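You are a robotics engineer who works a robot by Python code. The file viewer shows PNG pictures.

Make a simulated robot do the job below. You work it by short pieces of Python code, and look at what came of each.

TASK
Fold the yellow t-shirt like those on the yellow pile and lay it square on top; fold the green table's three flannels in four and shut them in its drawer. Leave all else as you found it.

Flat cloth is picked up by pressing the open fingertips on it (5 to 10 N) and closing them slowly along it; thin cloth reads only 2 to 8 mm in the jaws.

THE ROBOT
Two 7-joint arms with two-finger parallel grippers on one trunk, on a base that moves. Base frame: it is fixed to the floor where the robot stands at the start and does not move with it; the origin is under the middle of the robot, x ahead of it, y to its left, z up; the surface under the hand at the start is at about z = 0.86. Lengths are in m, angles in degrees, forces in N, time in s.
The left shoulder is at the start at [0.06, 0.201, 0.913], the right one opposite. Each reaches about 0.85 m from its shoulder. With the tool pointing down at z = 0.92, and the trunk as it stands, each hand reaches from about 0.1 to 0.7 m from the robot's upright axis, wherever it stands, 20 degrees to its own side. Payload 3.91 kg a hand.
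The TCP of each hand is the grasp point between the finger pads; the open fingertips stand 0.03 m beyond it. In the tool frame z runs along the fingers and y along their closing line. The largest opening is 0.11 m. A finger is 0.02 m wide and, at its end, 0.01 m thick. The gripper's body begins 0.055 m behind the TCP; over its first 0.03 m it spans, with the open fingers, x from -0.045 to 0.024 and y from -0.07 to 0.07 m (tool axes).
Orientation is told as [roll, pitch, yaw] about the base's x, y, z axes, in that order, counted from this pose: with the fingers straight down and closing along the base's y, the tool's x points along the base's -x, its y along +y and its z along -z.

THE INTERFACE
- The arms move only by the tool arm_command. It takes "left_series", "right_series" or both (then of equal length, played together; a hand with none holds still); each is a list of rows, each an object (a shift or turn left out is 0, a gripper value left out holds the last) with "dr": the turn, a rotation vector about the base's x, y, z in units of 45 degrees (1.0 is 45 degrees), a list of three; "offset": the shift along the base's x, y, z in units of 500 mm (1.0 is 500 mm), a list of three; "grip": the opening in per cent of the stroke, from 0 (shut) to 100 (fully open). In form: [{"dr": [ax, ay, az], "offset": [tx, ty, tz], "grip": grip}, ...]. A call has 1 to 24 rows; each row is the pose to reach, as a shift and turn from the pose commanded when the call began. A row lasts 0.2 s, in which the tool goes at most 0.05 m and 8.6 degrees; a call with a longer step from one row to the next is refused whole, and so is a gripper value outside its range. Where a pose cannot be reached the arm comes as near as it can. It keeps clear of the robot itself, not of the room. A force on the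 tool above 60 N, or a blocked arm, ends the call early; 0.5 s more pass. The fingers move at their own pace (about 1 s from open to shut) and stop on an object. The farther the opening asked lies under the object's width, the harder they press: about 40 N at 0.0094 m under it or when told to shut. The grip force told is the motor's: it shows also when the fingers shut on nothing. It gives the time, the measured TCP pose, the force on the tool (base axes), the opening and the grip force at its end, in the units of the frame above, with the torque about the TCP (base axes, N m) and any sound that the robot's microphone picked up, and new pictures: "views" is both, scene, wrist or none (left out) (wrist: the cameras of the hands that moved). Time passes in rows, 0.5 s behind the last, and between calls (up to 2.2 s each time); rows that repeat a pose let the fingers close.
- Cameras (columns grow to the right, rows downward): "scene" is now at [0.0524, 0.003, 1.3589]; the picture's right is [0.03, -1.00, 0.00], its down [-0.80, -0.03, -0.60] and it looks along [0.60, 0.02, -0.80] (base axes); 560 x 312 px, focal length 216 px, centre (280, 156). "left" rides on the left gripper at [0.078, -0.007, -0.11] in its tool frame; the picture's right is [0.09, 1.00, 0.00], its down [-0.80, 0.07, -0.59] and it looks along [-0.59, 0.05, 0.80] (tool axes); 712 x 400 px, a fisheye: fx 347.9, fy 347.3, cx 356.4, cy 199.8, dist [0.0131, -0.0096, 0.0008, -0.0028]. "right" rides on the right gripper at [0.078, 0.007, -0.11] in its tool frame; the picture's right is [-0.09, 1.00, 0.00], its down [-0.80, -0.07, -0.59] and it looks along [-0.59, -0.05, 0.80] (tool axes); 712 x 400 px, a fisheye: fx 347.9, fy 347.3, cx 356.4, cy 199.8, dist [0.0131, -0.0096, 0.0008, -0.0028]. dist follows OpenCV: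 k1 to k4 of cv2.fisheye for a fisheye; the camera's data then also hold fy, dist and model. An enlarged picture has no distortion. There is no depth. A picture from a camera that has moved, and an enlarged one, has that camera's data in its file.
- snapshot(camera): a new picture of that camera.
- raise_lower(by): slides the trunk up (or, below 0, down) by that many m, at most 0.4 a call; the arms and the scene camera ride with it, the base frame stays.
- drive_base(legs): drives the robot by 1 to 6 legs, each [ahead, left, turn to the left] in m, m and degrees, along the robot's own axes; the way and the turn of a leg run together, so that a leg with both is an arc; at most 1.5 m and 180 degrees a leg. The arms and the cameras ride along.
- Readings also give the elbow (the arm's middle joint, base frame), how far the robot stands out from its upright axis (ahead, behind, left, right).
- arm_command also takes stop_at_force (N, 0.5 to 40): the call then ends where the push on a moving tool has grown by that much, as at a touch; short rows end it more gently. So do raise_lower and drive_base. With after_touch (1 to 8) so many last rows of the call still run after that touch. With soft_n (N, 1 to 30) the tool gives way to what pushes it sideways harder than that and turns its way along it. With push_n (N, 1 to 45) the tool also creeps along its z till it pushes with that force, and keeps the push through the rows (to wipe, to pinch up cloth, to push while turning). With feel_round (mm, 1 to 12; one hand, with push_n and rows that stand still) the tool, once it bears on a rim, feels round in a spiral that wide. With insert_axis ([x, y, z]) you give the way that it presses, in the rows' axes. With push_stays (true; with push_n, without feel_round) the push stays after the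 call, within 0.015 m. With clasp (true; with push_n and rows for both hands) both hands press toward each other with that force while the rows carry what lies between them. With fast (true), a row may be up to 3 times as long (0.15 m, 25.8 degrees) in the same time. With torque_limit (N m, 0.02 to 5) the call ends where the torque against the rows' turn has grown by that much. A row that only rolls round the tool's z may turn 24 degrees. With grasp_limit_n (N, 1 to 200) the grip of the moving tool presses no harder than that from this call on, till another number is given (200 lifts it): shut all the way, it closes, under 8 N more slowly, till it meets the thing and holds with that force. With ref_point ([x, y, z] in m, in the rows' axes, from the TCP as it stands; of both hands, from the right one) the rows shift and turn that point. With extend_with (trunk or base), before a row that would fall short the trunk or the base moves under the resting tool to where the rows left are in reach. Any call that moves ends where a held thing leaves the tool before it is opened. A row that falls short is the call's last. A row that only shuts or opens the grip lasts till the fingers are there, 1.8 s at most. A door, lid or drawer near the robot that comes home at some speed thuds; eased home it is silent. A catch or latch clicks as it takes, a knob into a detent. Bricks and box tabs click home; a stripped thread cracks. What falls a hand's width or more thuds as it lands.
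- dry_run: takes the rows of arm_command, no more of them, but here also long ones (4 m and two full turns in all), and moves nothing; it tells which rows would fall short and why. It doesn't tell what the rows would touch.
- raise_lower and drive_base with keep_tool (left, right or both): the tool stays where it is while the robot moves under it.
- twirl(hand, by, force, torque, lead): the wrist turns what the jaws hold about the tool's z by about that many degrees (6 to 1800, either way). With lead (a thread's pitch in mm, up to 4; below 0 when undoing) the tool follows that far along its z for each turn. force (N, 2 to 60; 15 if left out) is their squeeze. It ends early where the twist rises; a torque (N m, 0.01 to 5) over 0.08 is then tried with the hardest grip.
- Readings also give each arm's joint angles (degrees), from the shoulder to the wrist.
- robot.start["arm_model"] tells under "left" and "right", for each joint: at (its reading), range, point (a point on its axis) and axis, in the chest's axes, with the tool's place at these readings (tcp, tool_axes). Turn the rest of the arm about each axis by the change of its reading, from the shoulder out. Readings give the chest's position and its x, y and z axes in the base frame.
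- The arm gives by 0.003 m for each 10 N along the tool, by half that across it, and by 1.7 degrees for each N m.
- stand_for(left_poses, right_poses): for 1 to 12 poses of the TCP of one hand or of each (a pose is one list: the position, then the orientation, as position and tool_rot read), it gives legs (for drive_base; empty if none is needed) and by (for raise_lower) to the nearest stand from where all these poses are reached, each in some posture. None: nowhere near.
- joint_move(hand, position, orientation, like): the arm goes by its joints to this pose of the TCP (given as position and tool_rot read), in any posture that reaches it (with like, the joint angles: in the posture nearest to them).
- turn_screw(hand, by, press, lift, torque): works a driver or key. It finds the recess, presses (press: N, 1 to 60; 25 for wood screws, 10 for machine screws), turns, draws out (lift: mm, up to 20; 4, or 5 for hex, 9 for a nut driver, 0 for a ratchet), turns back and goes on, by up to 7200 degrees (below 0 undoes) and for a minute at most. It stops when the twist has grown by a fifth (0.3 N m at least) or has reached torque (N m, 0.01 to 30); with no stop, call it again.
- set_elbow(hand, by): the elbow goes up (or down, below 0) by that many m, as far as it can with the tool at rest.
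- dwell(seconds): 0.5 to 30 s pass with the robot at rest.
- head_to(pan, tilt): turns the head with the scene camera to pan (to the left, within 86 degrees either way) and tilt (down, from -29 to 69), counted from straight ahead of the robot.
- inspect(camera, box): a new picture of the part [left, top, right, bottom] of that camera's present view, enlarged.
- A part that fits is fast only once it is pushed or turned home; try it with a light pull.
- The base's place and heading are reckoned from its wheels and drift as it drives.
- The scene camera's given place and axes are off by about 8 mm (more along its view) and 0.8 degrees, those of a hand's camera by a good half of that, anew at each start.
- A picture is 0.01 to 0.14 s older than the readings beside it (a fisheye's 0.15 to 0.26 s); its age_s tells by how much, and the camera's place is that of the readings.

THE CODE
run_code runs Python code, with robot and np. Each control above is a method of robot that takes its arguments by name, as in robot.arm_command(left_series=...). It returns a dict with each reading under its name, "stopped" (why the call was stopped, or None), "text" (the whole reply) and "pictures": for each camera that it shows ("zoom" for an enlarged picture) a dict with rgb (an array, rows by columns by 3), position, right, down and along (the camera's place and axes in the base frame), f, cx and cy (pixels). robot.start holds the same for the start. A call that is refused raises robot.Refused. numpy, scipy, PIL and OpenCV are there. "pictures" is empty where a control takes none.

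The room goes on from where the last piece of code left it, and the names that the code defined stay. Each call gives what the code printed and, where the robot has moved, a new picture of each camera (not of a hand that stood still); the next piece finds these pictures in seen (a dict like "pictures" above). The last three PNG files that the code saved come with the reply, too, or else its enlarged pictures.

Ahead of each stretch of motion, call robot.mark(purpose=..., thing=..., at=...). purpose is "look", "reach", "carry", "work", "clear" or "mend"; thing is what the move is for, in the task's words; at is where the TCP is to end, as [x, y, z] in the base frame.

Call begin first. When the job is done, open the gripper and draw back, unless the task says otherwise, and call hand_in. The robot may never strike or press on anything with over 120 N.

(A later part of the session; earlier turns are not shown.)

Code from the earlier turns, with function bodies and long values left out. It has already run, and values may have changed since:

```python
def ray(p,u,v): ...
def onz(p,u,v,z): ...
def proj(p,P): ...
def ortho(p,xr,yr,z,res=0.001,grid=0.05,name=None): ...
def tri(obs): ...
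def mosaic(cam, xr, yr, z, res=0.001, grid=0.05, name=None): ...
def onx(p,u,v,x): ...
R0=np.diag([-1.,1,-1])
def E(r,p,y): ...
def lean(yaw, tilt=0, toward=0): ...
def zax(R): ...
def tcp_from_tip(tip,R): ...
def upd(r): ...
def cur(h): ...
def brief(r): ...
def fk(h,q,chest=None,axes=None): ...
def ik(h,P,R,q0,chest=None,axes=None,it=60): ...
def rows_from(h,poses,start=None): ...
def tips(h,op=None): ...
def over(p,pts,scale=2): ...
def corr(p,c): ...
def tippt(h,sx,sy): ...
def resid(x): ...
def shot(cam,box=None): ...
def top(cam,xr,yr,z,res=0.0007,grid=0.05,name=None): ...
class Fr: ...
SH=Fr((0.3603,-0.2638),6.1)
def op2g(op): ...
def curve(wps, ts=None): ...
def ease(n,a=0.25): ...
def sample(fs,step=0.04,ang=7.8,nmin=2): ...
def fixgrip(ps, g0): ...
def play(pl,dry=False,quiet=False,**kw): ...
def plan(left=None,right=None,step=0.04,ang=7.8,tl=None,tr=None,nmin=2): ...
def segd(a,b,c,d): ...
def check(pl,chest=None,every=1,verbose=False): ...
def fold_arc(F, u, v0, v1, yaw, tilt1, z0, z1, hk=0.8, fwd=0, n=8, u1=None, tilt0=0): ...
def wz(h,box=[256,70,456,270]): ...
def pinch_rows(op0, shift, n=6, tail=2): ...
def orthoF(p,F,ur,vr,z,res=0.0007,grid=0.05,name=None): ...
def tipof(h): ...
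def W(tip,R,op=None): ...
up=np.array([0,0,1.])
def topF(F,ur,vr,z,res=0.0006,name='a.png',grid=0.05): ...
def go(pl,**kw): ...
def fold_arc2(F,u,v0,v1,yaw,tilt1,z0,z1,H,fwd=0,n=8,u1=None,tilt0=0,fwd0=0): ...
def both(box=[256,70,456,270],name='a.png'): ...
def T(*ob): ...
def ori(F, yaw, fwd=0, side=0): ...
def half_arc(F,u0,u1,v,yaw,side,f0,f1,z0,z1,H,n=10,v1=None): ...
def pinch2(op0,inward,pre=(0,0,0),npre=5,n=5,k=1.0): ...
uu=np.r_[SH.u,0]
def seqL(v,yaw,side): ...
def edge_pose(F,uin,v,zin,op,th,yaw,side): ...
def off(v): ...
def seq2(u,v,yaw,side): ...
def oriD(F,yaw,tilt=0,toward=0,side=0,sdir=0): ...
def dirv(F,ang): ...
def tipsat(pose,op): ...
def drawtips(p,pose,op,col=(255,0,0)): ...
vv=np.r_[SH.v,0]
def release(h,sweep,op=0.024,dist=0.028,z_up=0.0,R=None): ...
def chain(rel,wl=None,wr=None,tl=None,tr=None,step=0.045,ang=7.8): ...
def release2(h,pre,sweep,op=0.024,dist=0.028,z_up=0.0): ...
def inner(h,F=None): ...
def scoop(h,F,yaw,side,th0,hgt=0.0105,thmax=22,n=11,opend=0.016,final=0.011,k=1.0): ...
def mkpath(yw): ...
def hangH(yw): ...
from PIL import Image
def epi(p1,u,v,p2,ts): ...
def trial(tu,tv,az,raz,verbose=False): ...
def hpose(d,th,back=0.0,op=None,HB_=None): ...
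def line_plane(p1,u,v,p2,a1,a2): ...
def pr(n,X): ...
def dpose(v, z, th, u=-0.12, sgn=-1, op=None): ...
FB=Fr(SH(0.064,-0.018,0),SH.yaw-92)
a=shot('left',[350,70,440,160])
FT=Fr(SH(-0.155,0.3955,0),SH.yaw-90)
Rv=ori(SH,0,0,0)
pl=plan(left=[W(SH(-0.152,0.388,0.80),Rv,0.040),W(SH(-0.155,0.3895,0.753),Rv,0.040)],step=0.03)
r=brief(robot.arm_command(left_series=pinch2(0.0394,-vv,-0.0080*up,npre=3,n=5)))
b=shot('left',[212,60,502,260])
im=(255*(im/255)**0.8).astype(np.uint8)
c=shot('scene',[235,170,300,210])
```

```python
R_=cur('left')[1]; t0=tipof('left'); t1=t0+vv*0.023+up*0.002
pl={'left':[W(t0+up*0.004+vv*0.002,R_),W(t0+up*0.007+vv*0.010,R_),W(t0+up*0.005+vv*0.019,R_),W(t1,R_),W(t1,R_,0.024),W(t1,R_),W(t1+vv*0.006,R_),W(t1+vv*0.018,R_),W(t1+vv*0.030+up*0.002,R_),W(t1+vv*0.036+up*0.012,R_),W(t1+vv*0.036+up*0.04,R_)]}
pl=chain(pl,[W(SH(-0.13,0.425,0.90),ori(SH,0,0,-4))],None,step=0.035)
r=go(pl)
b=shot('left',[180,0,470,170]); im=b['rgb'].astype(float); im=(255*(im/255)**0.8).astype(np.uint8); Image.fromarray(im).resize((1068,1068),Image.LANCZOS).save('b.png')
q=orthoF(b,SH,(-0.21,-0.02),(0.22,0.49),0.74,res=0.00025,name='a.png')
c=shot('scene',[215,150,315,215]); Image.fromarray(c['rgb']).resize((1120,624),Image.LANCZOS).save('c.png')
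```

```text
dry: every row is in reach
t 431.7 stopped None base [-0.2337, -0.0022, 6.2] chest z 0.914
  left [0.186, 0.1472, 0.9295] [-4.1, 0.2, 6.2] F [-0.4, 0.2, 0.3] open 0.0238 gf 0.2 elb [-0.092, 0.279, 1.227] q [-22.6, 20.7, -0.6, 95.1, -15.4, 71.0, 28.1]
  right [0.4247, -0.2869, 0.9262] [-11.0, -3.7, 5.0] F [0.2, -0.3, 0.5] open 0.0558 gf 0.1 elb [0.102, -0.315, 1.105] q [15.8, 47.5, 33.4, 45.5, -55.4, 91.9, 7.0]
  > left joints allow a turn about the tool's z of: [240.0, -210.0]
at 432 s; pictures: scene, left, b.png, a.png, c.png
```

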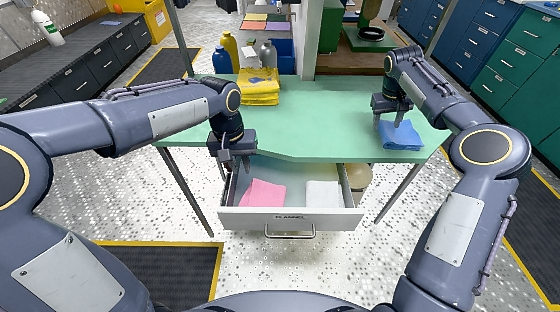

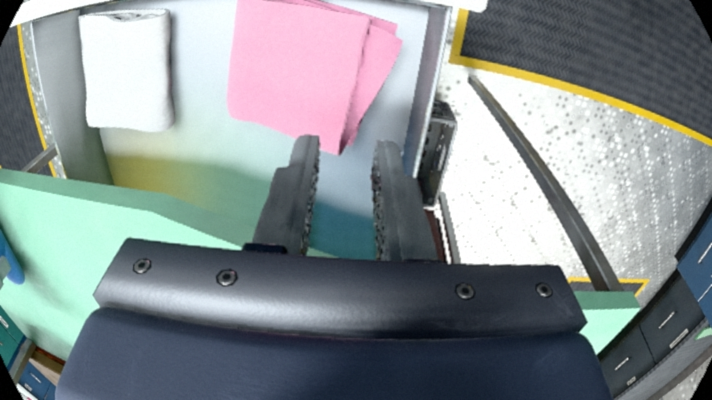

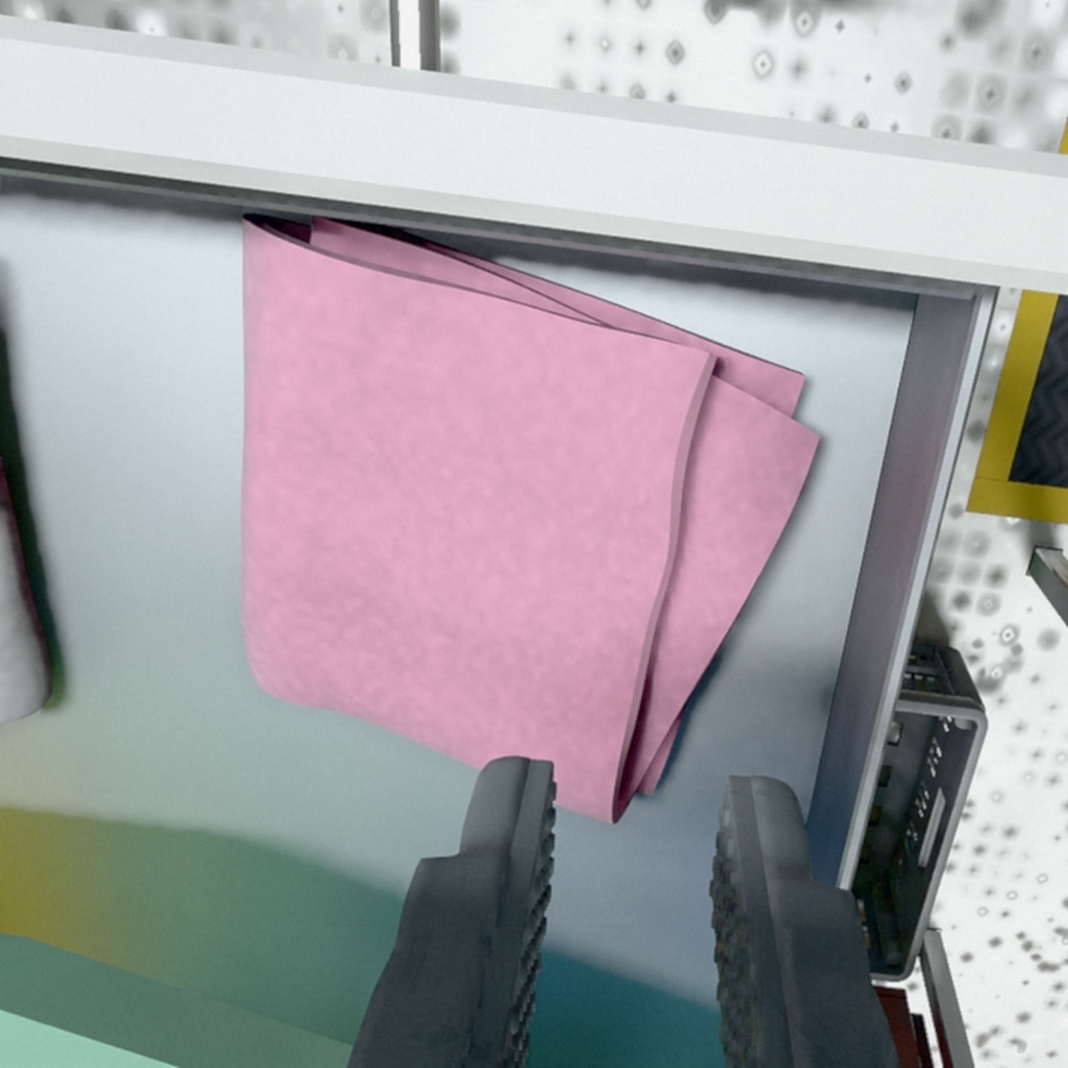

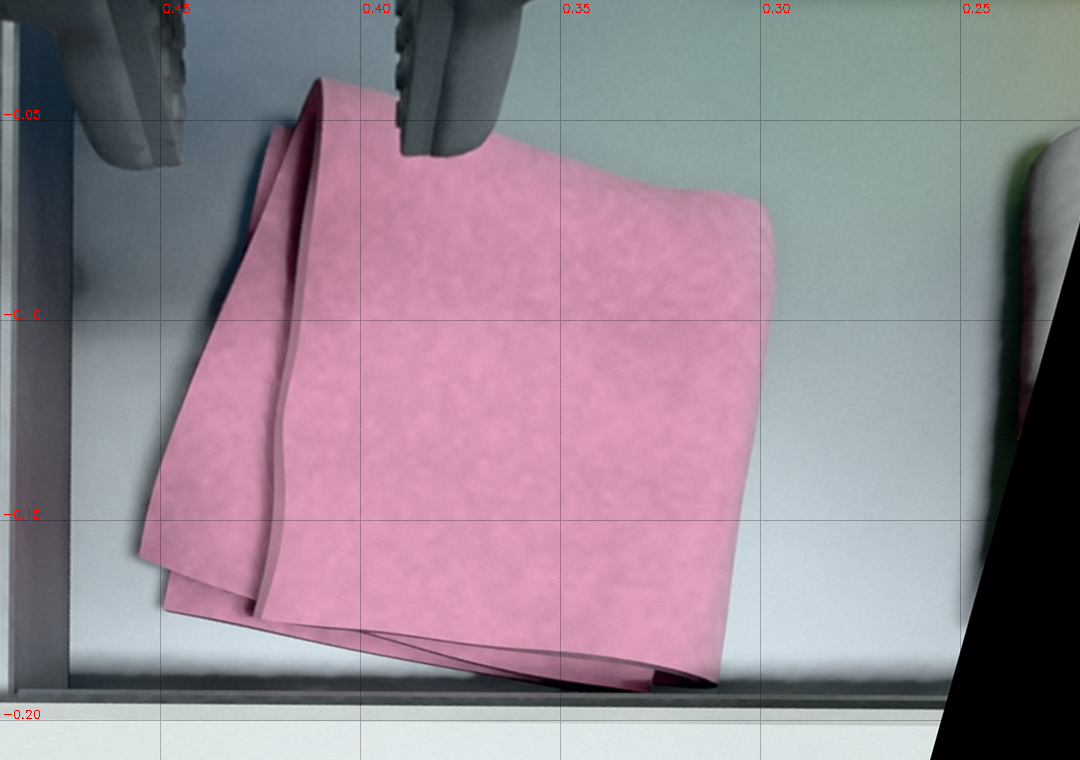

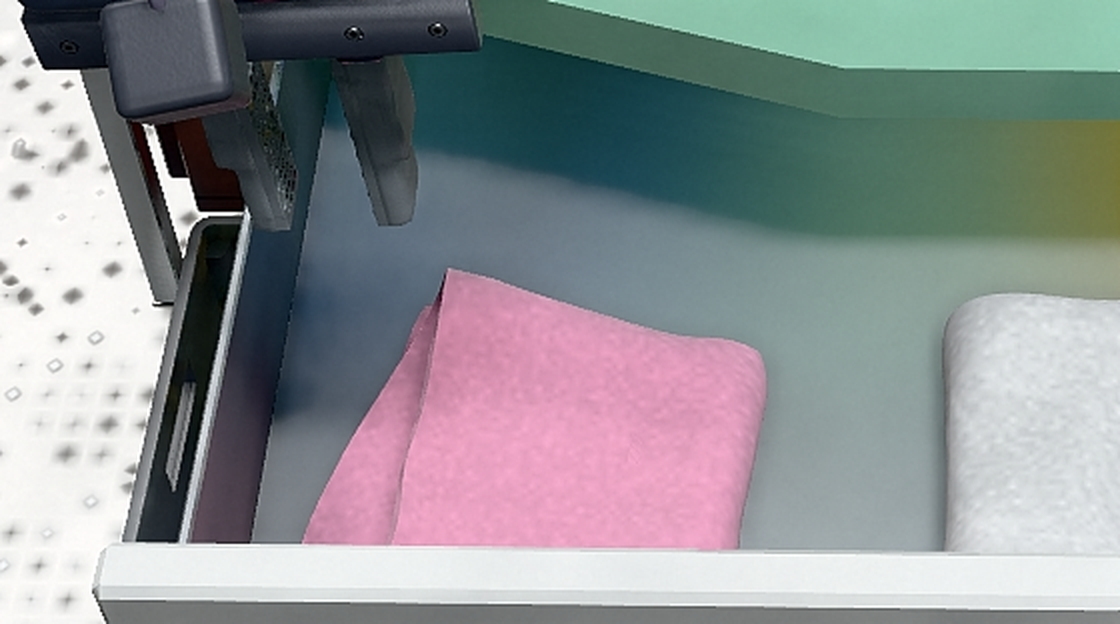

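```python
def ppose(u,v,z,th,yw,op=None): return W(SH(u,v,z+0.01*abs(np.sin(np.radians(th)))),ori(SH,yw,th,0),op)
wl=[ppose(-0.155,0.405,0.83,-12,-90,0.0),ppose(-0.163,0.404,0.765,-15,-98),ppose(-0.163,0.408,0.750,-15,-98),ppose(-0.163,0.422,0.7455,-15,-98)]
pl=plan(left=wl,step=0.025,tl=[0,0.62,0.82,0.9,1])
sl=[ppose(-0.125,0.424,0.7455,-13,-95),ppose(-0.09,0.427,0.7455,5,-92),ppose(-0.06,0.429,0.7455,22,-90),ppose(-0.040,0.43,0.7455,30,-90)]
s2=sample({'left':curve([wl[-1][:2]]+sl)},step=0.016,ang=5)
full={'left':pl['left']+s2['left']}
check(full,verbose=True,every=5); t=play(full,dry=True); print(len(s2['left']))
# clearance of the gripper body to the drawer front and the table edge
def body_pts(P,R):
    T_=R.as_matrix()@R0
    L=[(x,y,z) for x in(-0.026,0.026) for y in np.linspace(-0.07,0.07,15) for z in(-0.055,-0.07,-0.085,-0.11)]+[(-0.045,y,z) for y in(-0.02,0.02) for z in(-0.055,-0.085)]+[(x,y,z) for x in(0.06,0.11) for y in(-0.028,0.028) for z in(-0.097,-0.14)]
    return P+np.array(L)@T_.T
def clearance(seq,uf=(-0.218,-0.197)):
    a=b=w=9
    for P in seq:
        X=body_pts(P[0],P[1]); uv=SH.inv(X); z=X[:,2]
        d=np.hypot(np.maximum(0,np.maximum(uf[0]-uv[:,0],uv[:,0]-uf[1])),np.maximum(0,z-0.828)); d=np.where((uv[:,1]>0.08)&(uv[:,1]<0.50),d,9); a=min(a,d.min())
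        ue=np.clip(-0.042+0.31*(uv[:,1]-0.2766),-0.042,0.025); d=np.hypot(np.maximum(0,ue-uv[:,0]),np.maximum(0,np.maximum(z-0.861,0.838-z))); b=min(b,d.min())
        for v0,v1 in((0.10,0.106),(0.472,0.479)):
            d=np.hypot(np.maximum(0,np.maximum(v0-uv[:,1],uv[:,1]-v1)),np.maximum(0,z-0.804)); w=min(w,d.min())
    print('clear of front %.3f, table %.3f, side walls %.3f'%(a,b,w))
clearance(full['left'])
```

```text
0 [0.    0.    0.44  0.    1.127 0.601 0.403] [-22.  21.  -0.  95. -15.  71.  27.] [ 16.  48.  33.  45. -55.  92.   7.]
5 [0.    0.    0.445 0.    1.127 0.601 0.403] [-16.  23.   7.  94. -16.  74.   4.] [ 16.  48.  33.  45. -55.  92.   7.]
10 [0.    0.    0.443 0.    1.127 0.601 0.403] [ -6.  29.  22.  94. -22.  76. -28.] [ 16.  48.  33.  45. -55.  92.   7.]
15 [0.    0.    0.431 0.    1.127 0.601 0.403] [ -0.  38.  29.  97. -29.  74. -50.] [ 16.  48.  33.  45. -55.  92.   7.]
20 [0.    0.    0.419 0.    1.127 0.601 0.403] [  3.  43.  27. 100. -33.  68. -54.] [ 16.  48.  33.  45. -55.  92.   7.]
25 [0.    0.    0.435 0.    1.127 0.601 0.403] [  3.  44.  26.  96. -34.  69. -55.] [ 16.  48.  33.  45. -55.  92.   7.]
30 [0.    0.    0.407 0.    1.127 0.601 0.403] [  1.  39.  23. 102. -47.  52. -42.] [ 16.  48.  33.  45. -55.  92.   7.]
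35 [0.    0.    0.362 0.    1.127 0.601 0.403] [-11.  36.   7. 112. -74.  30. -14.] [ 16.  48.  33.  45. -55.  92.   7.]
n 38 L err/top/ext [0.0002 0.     0.4446] R [0.0001 1.127  0.601 ] arm gap 0.4027687655216
dry: every row is in reach
14
clear of front 0.017, table 0.019, side walls 0.016
at 432 s; pictures: scene
```

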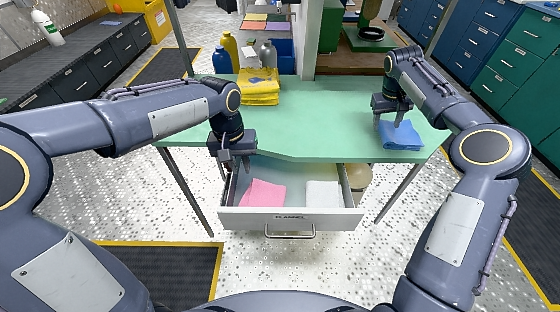

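```python
robot.mark(purpose='work',thing='pink flannel: press the corner flat and slide it to the back',at=list(map(float,sl[-1][0])))
r=go(pl,quiet=True)
b=shot('left',[156,0,556,330]); im=b['rgb'].astype(float); im=(255*(im/255)**0.8).astype(np.uint8); Image.fromarray(im).resize((1068,1068),Image.LANCZOS).save('a.png')
r=brief(robot.arm_command(left_series=[{'offset':off(-0.002*up)}]*5,push_n=8))
print(SH.inv(tipof('left')),tipof('left')[2])
b=shot('left',[156,0,556,330]); im=b['rgb'].astype(float); im=(255*(im/255)**0.8).astype(np.uint8); Image.fromarray(im).resize((1068,1068),Image.LANCZOS).save('b.png')
```

```text
dry: every row is in reach
t 437.9 stopped None base [-0.2337, -0.0022, 6.2] chest z 0.9141
  left [0.1594, 0.139, 0.7703] [-14.7, -2.3, -91.6] F [0.9, -0.7, 5.8] open 0.0024 gf 0.1 elb [0.015, 0.294, 1.163] q [-5.3, 40.4, 14.1, 101.5, -25.5, 62.8, -61.0]
  right [0.4245, -0.287, 0.9263] [-11.0, -3.7, 5.0] F [-0.1, -0.4, 0.8] open 0.0558 gf 0.2 elb [0.101, -0.315, 1.105] q [15.9, 47.5, 33.4, 45.5, -55.4, 91.8, 7.0]
  > left joints allow a turn about the tool's z of: [140.0, -310.0]
[-0.1647  0.4217] 0.741305344485542
at 438 s; pictures: scene, left, a.png, b.png
```

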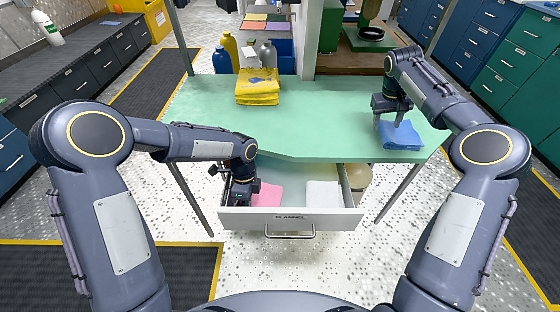

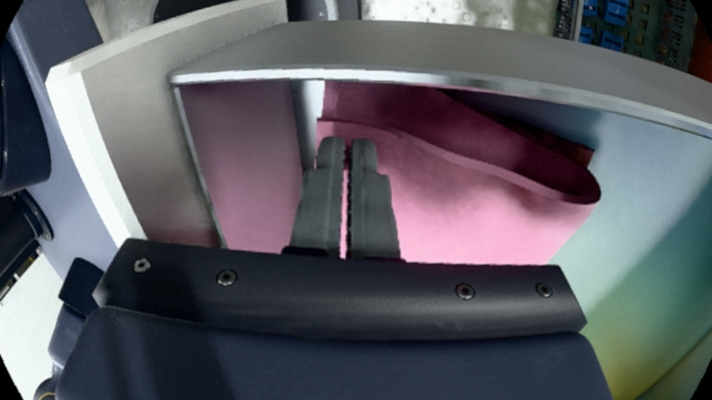

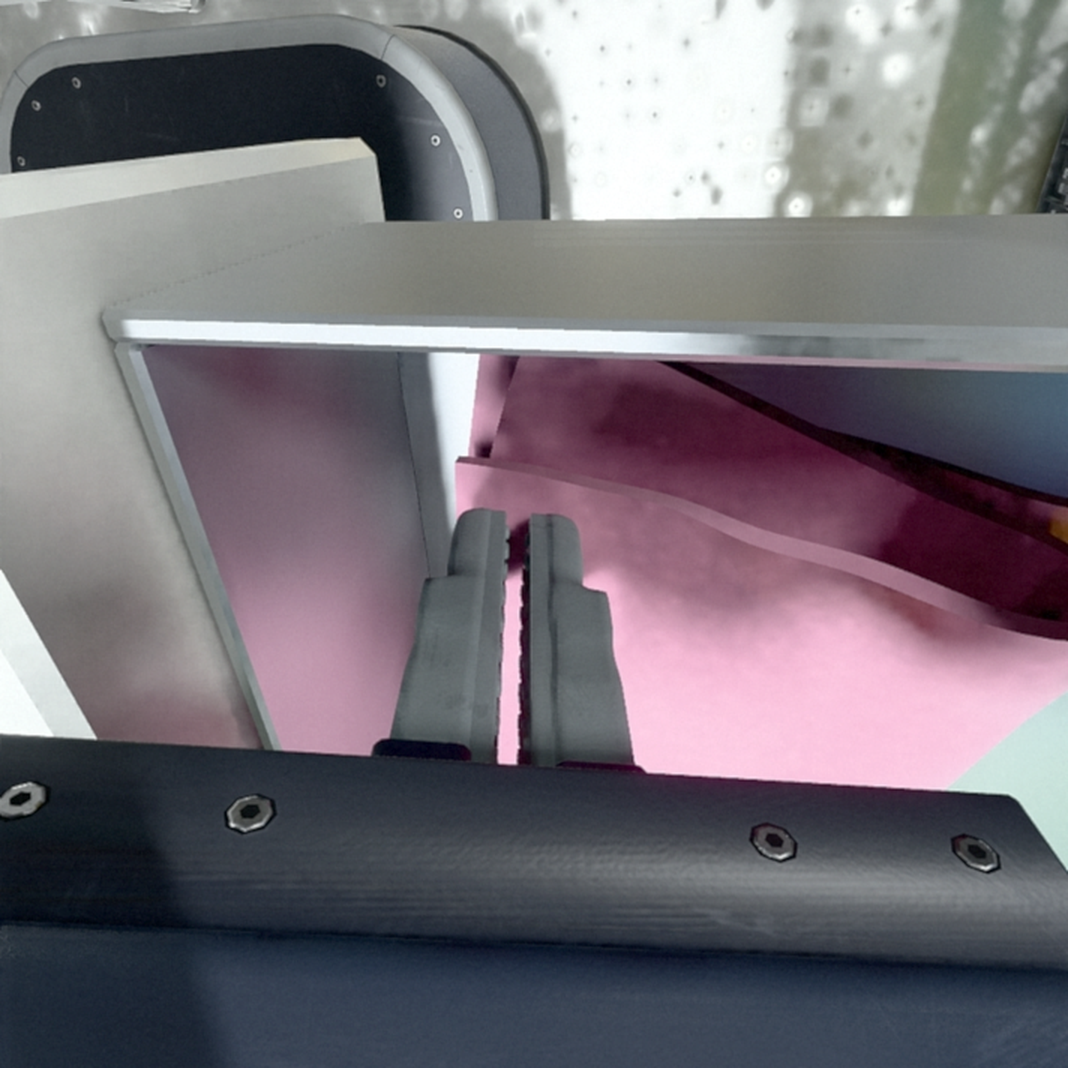

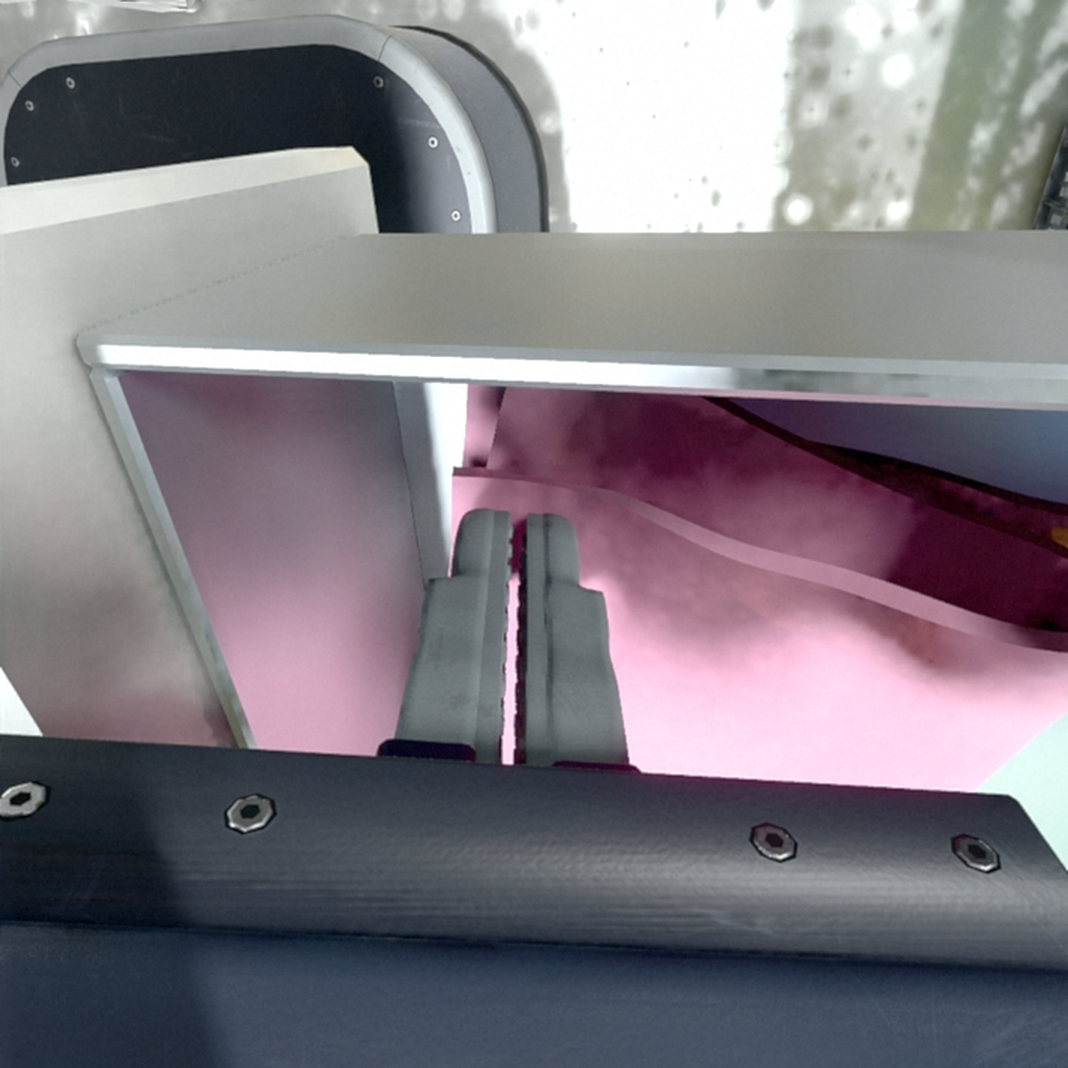

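```python
z0=0.7392
sl=[ppose(-0.125,0.424,z0,-13,-95),ppose(-0.09,0.426,z0,5,-92),ppose(-0.06,0.427,z0,22,-90),ppose(-0.040,0.428,z0,30,-90)]
pl=plan(left=sl,step=0.014,ang=4.5); print(len(pl['left'])); clearance(pl['left'])
r=go(pl,push_n=5)
print(SH.inv(tipof('left')),tipof('left')[2])
b=shot('left',[156,0,556,330]); im=b['rgb'].astype(float); im=(255*(im/255)**0.8).astype(np.uint8); Image.fromarray(im).resize((1068,1068),Image.LANCZOS).save('b.png')
c=shot('scene',[215,140,315,205]); Image.fromarray(c['rgb']).resize((1120,624),Image.LANCZOS).save('c.png')
```

```text
19
clear of front 0.010, table 0.019, side walls 0.018
dry: every row is in reach
t 442.2 stopped None base [-0.2337, -0.0022, 6.2] chest z 0.914
  left [0.2579, 0.1553, 0.7711] [29.7, 0.0, -84.0] F [-0.6, 0.3, 0.8] open 0.0024 gf 0.1 elb [-0.017, 0.214, 1.202] q [-30.6, 37.7, -17.8, 113.8, -69.8, 16.4, -11.1]
  right [0.4246, -0.287, 0.9262] [-11.0, -3.7, 5.0] F [0.1, -0.5, 0.8] open 0.0558 gf 0.1 elb [0.101, -0.315, 1.105] q [15.9, 47.5, 33.4, 45.5, -55.4, 91.9, 7.0]
  > left joints allow a turn about the tool's z of: [170.0, -310.0]
[-0.0424  0.4276] 0.7450410545668543
at 442 s; pictures: scene, left, b.png, c.png
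```

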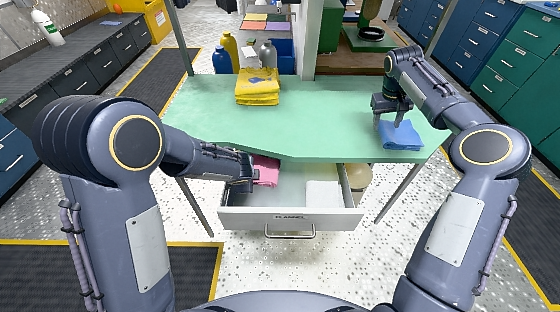

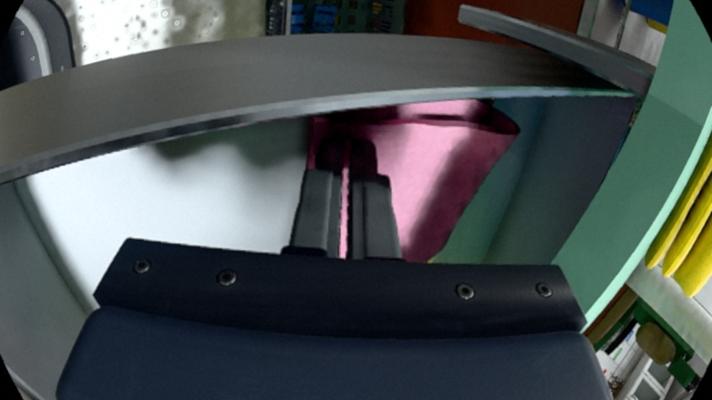

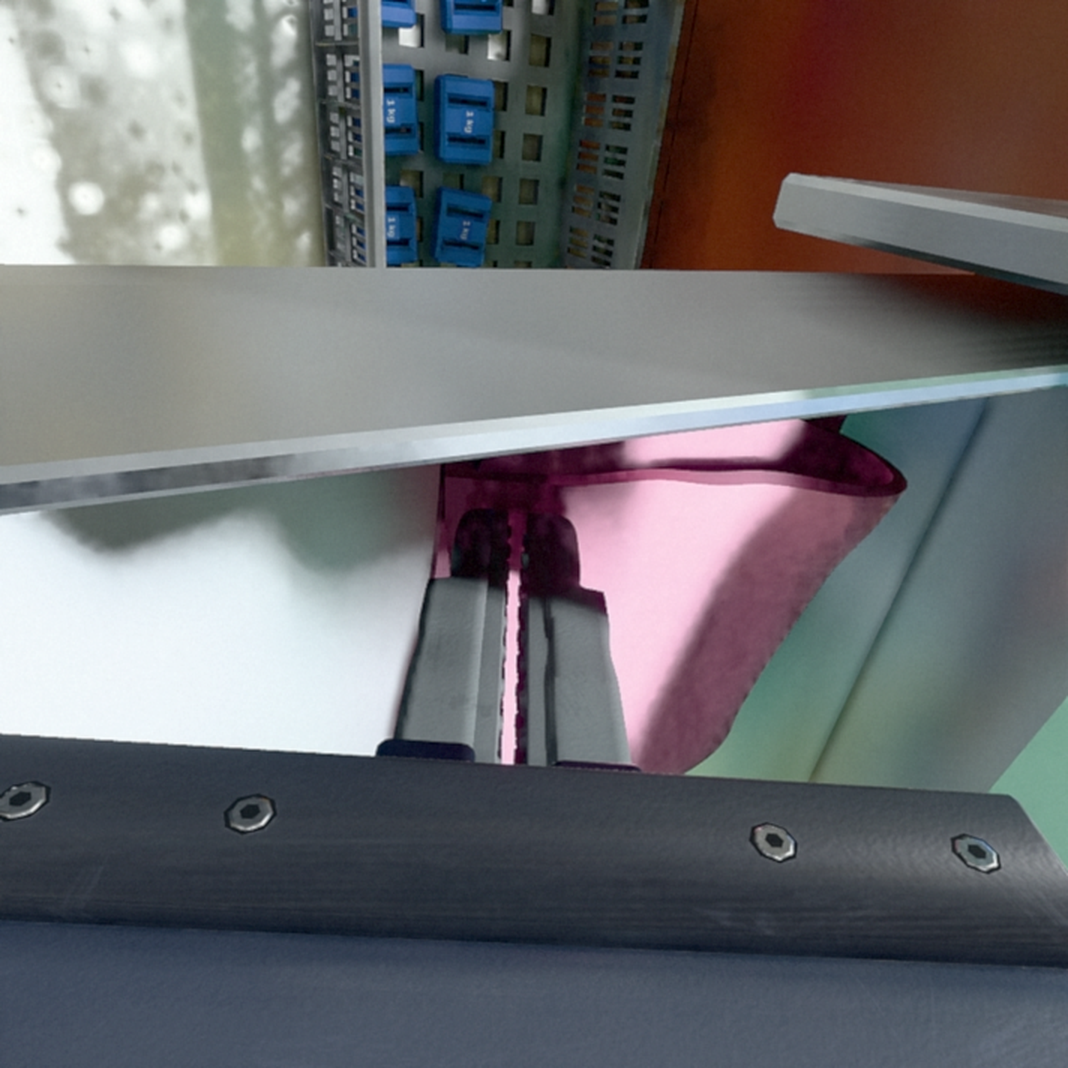

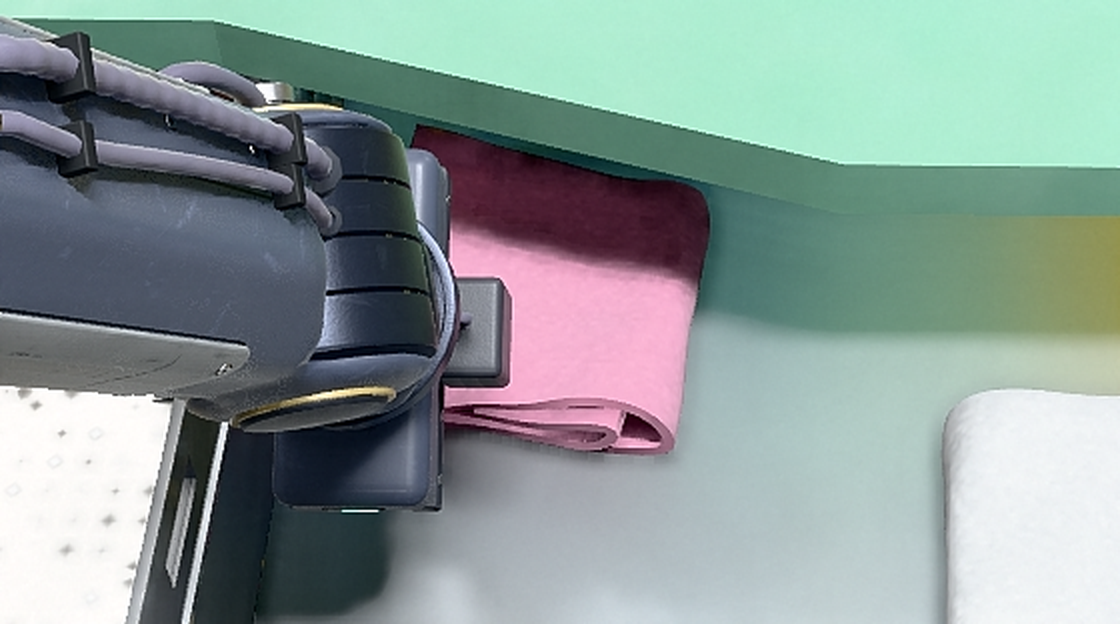

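```python
q=topF(SH,(-0.14,0.12),(0.20,0.49),0.733,res=0.0003)
b=shot('left'); print('back wall',[SH.inv(onz(b,np.array(x),np.array(y),0.73)) for x,y in((543,125),(490,240))])
```

```text
back wall [array([0.1586, 0.4146]), array([0.1437, 0.2873])]
at 442 s; pictures: a.png
```

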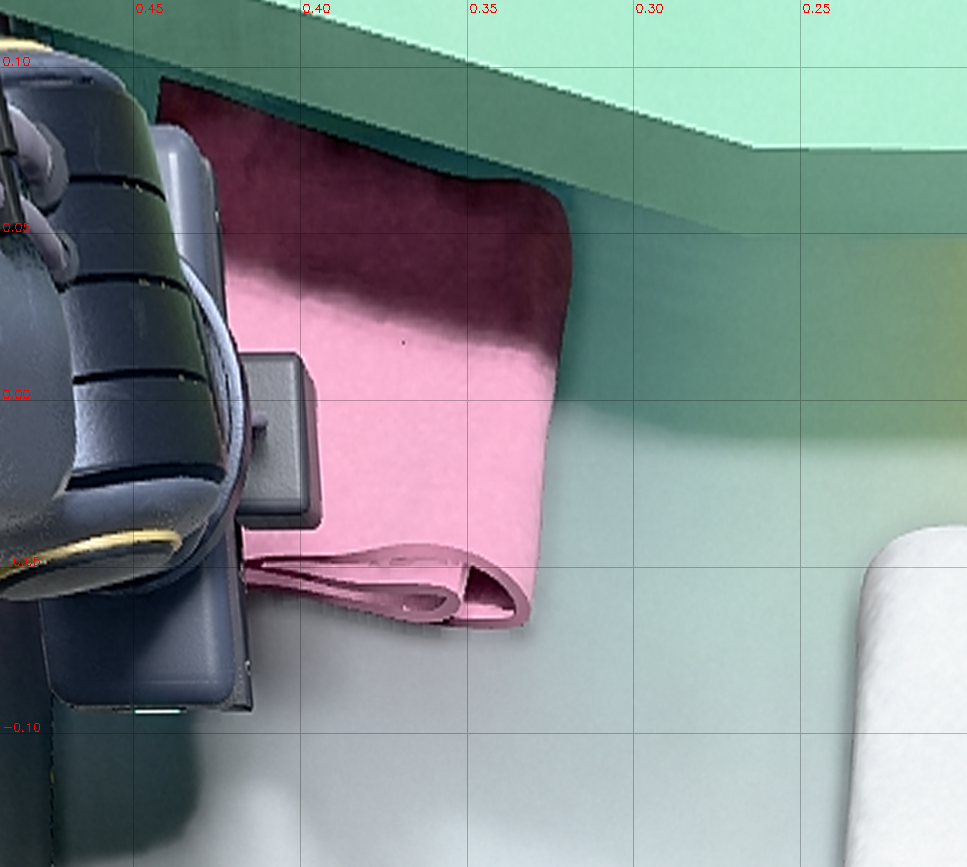

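```python
t0=tipof('left')
wl=[W(t0-0.002*up,cur('left')[1])]*3+[W(t0-0.002*up+uu*0.006*s,oriD(SH,-90+11*s,30+3*s,11*s)) for s in ease(6)]
clearance(wl)
r=go({'left':wl},push_n=6); print(SH.inv(tipof('left')),tipof('left')[2])
t0=tipof('left'); R_=cur('left')[1]
wl=[W(t0-zax(R_)*0.03,R_),W(SH(-0.10,0.43,0.84),ori(SH,-82,22,0)),W(SH(-0.15,0.47,0.93),ori(SH,-70,12,0)),W(SH(-0.17,0.70,0.95),ori(SH,-40,8,0),0.03)]
pl=plan(left=wl,step=0.035); clearance(pl['left'])
robot.mark(purpose='clear',thing='pink flannel',at=list(map(float,pl['left'][-1][0])))
r=go(pl)
q=topF(SH,(-0.14,0.12),(0.20,0.49),0.738,res=0.0003)
c=shot('scene',[230,150,290,195]); Image.fromarray(c['rgb']).resize((1120,624),Image.LANCZOS).save('c.png')
```

```text
clear of front 0.023, table 0.017, side walls 0.018
dry: every row is in reach
t 444.3 stopped None base [-0.2337, -0.0022, 6.2] chest z 0.914
  left [0.264, 0.1531, 0.7672] [32.9, 0.3, -72.9] F [-1.2, 0.3, 4.9] open 0.0024 gf 0.2 elb [-0.015, 0.165, 1.198] q [-40.5, 43.0, -26.8, 112.7, -73.9, 17.6, 8.6]
  right [0.4246, -0.2872, 0.9261] [-11.0, -3.7, 5.0] F [0.1, -0.5, 1.1] open 0.0558 gf 0.0 elb [0.102, -0.314, 1.105] q [15.8, 47.6, 33.4, 45.4, -55.4, 91.9, 7.0]
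  > left joints allow a turn about the tool's z of: [180.0, -300.0]
[-0.0355  0.428 ] 0.7420117493430084
clear of front 0.017, table 0.018, side walls 0.031
dry: every row is in reach
t 448.7 stopped None base [-0.2337, -0.0022, 6.2] chest z 0.914
  left [0.1129, 0.4141, 0.9783] [5.3, -6.3, -33.9] F [0.0, 0.1, -0.1] open 0.0279 gf 0.2 elb [-0.212, 0.317, 1.232] q [-7.4, -0.8, -21.3, 95.4, -18.3, 72.8, -51.7]
  right [0.4245, -0.2864, 0.9264] [-11.1, -3.7, 5.0] F [0.2, -0.8, 1.1] open 0.0558 gf 0.1 elb [0.102, -0.314, 1.105] q [15.8, 47.6, 33.4, 45.4, -55.4, 91.9, 7.0]
  > left joints allow a turn about the tool's z of: [120.0, -220.0]
at 449 s; pictures: scene, left, a.png, c.png
```

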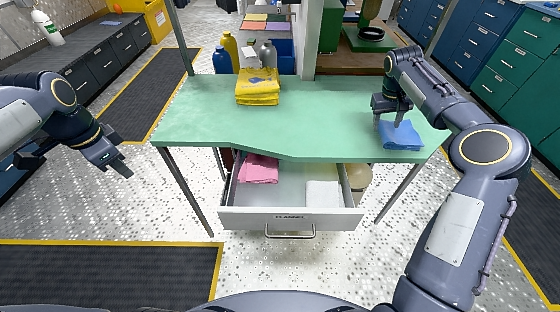

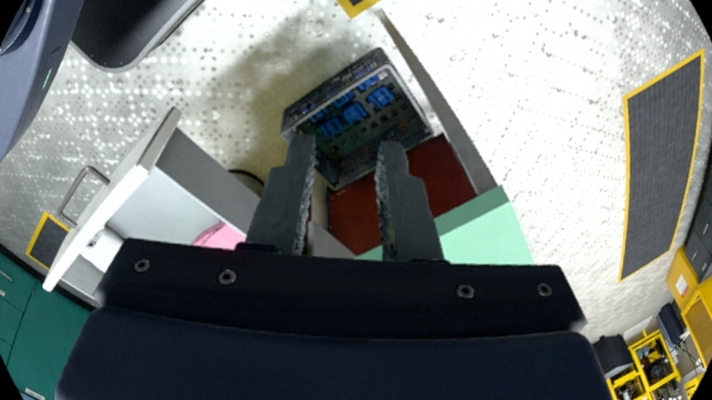

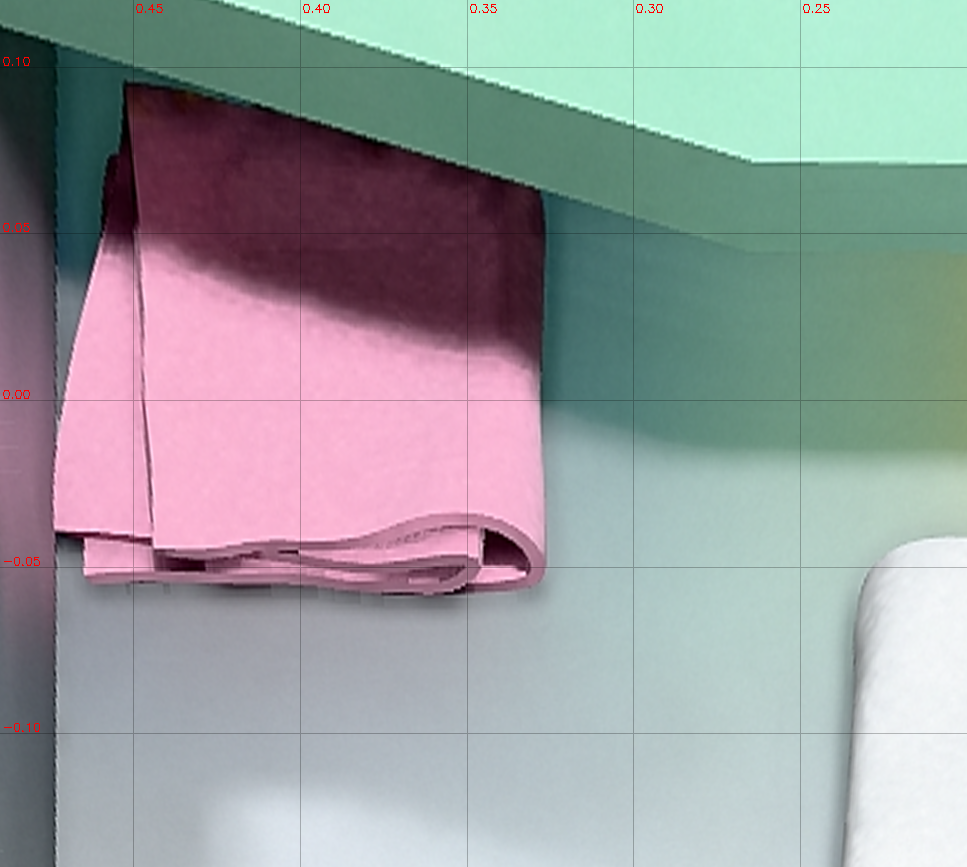

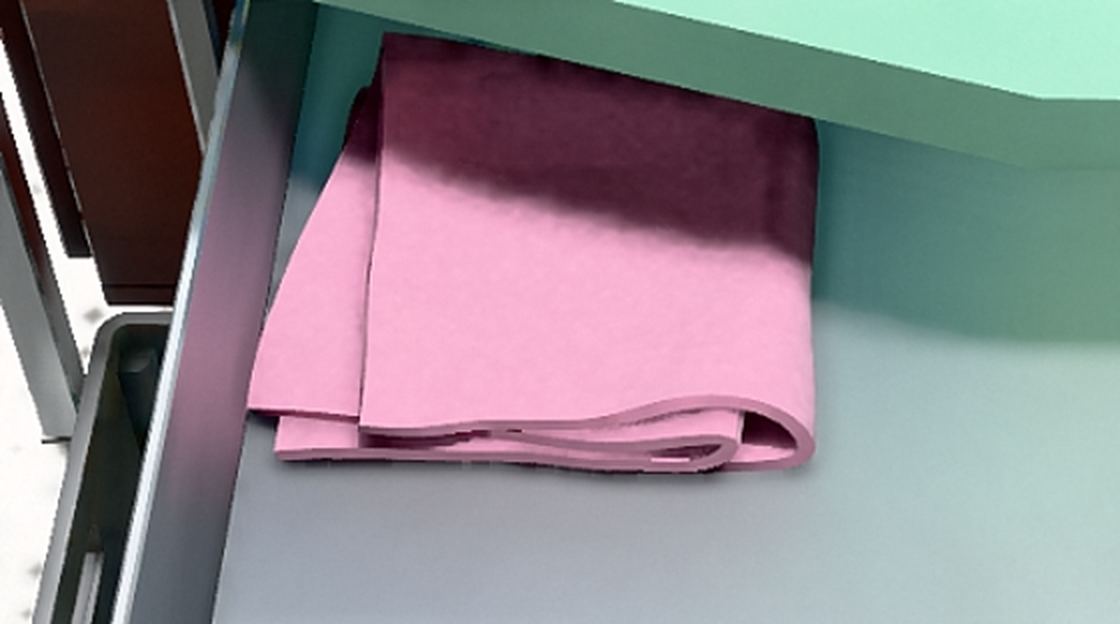

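```python
fb=np.r_[FB.u,0]; fbv=np.r_[FB.v,0]
print([(FB.inv(x),x[2]) for x in inner('right',FB)])
robot.mark(purpose='reach',thing='blue flannel: closed crease',at=list(map(float,cur('right')[0]-0.028*up)))
d=0.006*fb-0.006*fbv
r=upd(robot.arm_command(right_series=[{'offset':off(d-0.008*up)},{'offset':off(d-0.018*up)}]+[{'offset':off(d-0.025*up)}]*5,push_n=8))
io=inner('right',FB); print([(FB.inv(x),x[2]) for x in io], r['right_force'])
b=shot('right',[156,0,556,330]); Image.fromarray(b['rgb']).save('a.png')
if r['right_force'][2]>4:
    r=brief(robot.arm_command(right_series=scoop('right',FB,90,4,11,hgt=0.0105,thmax=22,n=9,final=0.013),push_n=8))
    print([(FB.inv(x),x[2]) for x in inner('right',FB)])
    b=shot('right',[156,0,556,330]); Image.fromarray(b['rgb']).save('b.png')
c=shot('scene',[360,105,450,160]); Image.fromarray(c['rgb']).resize((1120,624),Image.LANCZOS).save('c.png')
```

```text
[(array([ 0.0445, -0.0001]), np.float64(0.902382748630648)), (array([-0.0103, -0.0003]), np.float64(0.8916624148397255))]
[(array([ 0.0512, -0.0053]), np.float64(0.874088316373349)), (array([-0.0035, -0.0054]), np.float64(0.8633704677985445))] [0.1, 0.2, 9.2]
t 452.8 stopped None base [-0.2337, -0.0022, 6.2] chest z 0.914
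  left [0.1127, 0.4146, 0.9784] [5.3, -6.2, -33.9] F [0.0, -0.1, 0.0] open 0.0279 gf 0.1 elb [-0.212, 0.317, 1.232] q [-7.4, -0.8, -21.3, 95.3, -18.3, 72.8, -51.6]
  right [0.421, -0.3086, 0.8987] [-22.2, -3.5, 5.6] F [0.1, 1.5, 7.7] open 0.0153 gf 38.8 elb [0.099, -0.312, 1.11] q [15.1, 46.8, 27.4, 53.6, -62.2, 86.6, 11.2]
  > right joints allow a turn about the tool's z of: [170.0, -180.0]
[(array([ 0.0516, -0.0052]), np.float64(0.8738607812015159)), (array([ 0.0375, -0.0053]), np.float64(0.8680905998264407))]
at 453 s; pictures: scene, right, a.png, b.png, c.png
```

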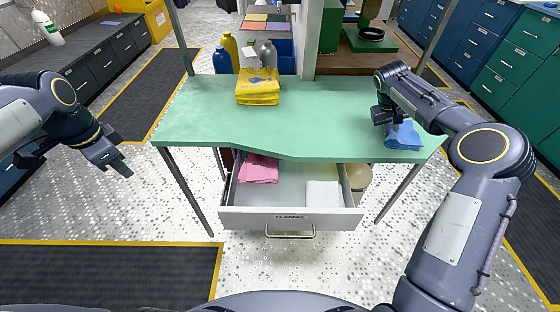

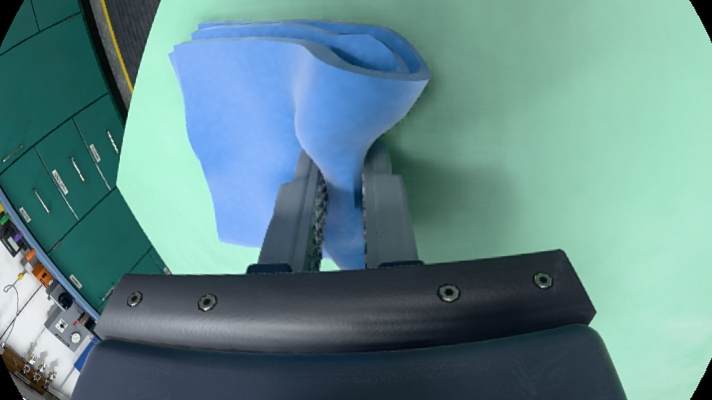

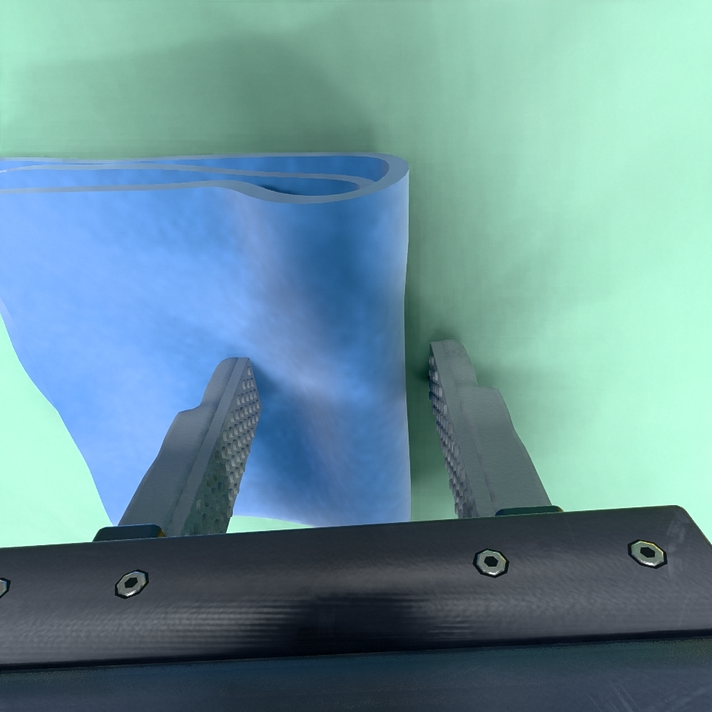

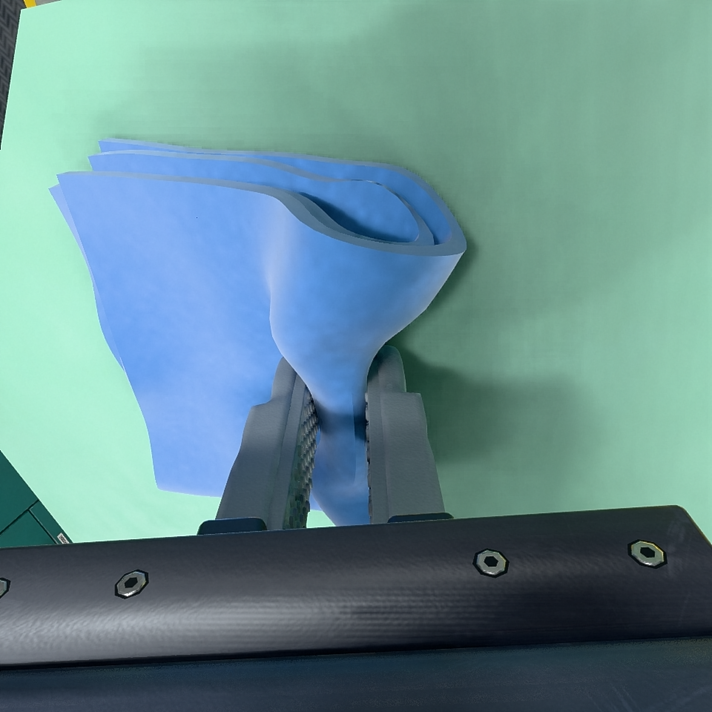

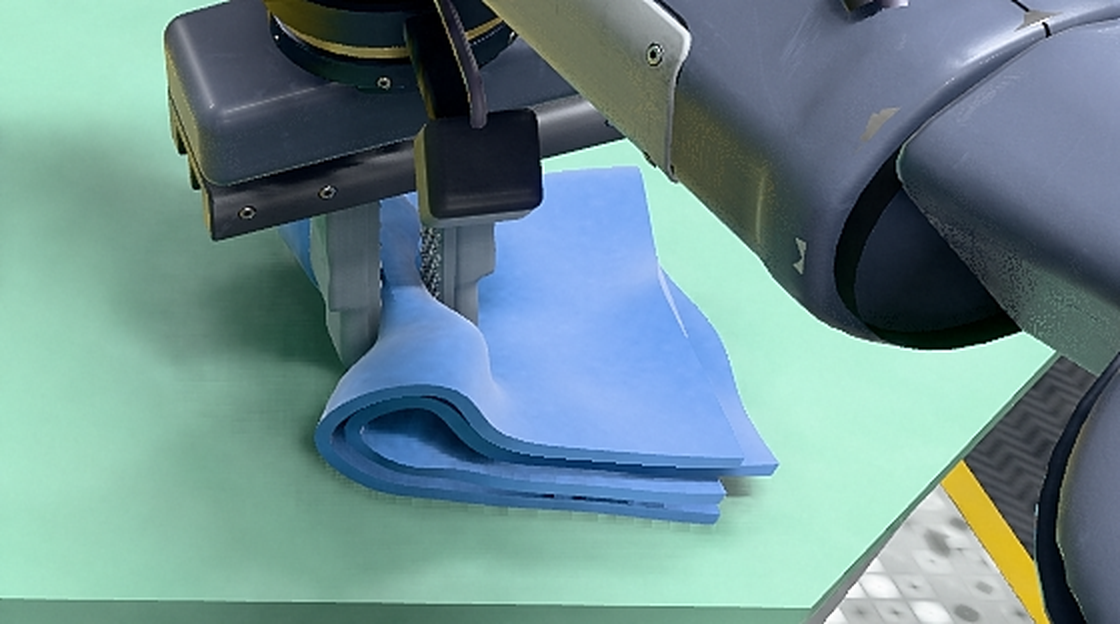

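```python
U=-0.128
wr=[W(SH(0.05,-0.066,0.925),ori(SH,-1,3,-20)),W(SH(0.0,-0.02,0.985),ori(SH,0,1,-14)),dpose(0.12,0.98,10,-0.105),dpose(0.235,0.935,8,U),dpose(0.252,0.88,7,U)]
pl=plan(right=wr,step=0.03)
check(pl)
robot.mark(purpose='carry',thing='blue flannel',at=list(map(float,dpose(0.38,0.75,17,U)[0])))
r=go(pl)
b=shot('right',[220,0,500,200]); im=b['rgb'].astype(float); im=(255*(im/255)**0.7).astype(np.uint8); Image.fromarray(im).resize((1068,1068),Image.LANCZOS).save('b.png')
c=shot('scene',[270,150,340,215]); Image.fromarray(c['rgb']).resize((1120,624),Image.LANCZOS).save('c.png')
print(SH.inv(tipof('right')),tipof('right')[2])
```

```text
n 25 L err/top/ext [0.    0.    0.439] R [0.0002 1.2115 0.6013] arm gap 0.40278479684226853
dry: every row is in reach
t 459.7 stopped None base [-0.2337, -0.0022, 6.2] chest z 0.9135
  left [0.1129, 0.4146, 0.9783] [5.3, -6.2, -33.9] F [0.2, 0.2, -0.1] open 0.0279 gf 0.1 elb [-0.212, 0.317, 1.231] q [-7.4, -0.8, -21.3, 95.3, -18.3, 72.9, -51.6]
  right [0.2055, -0.0233, 0.9103] [-6.9, 0.0, 6.2] F [0.0, -0.5, 0.9] open 0.0116 gf 36.4 elb [0.047, -0.263, 1.179] q [-3.3, 34.4, 39.4, 91.9, -41.4, 83.5, 54.1]
  > right joints allow a turn about the tool's z of: [130.0, -240.0]
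[-0.1284  0.252 ] 0.8805172797421166
at 460 s; pictures: scene, right, b.png, c.png
```

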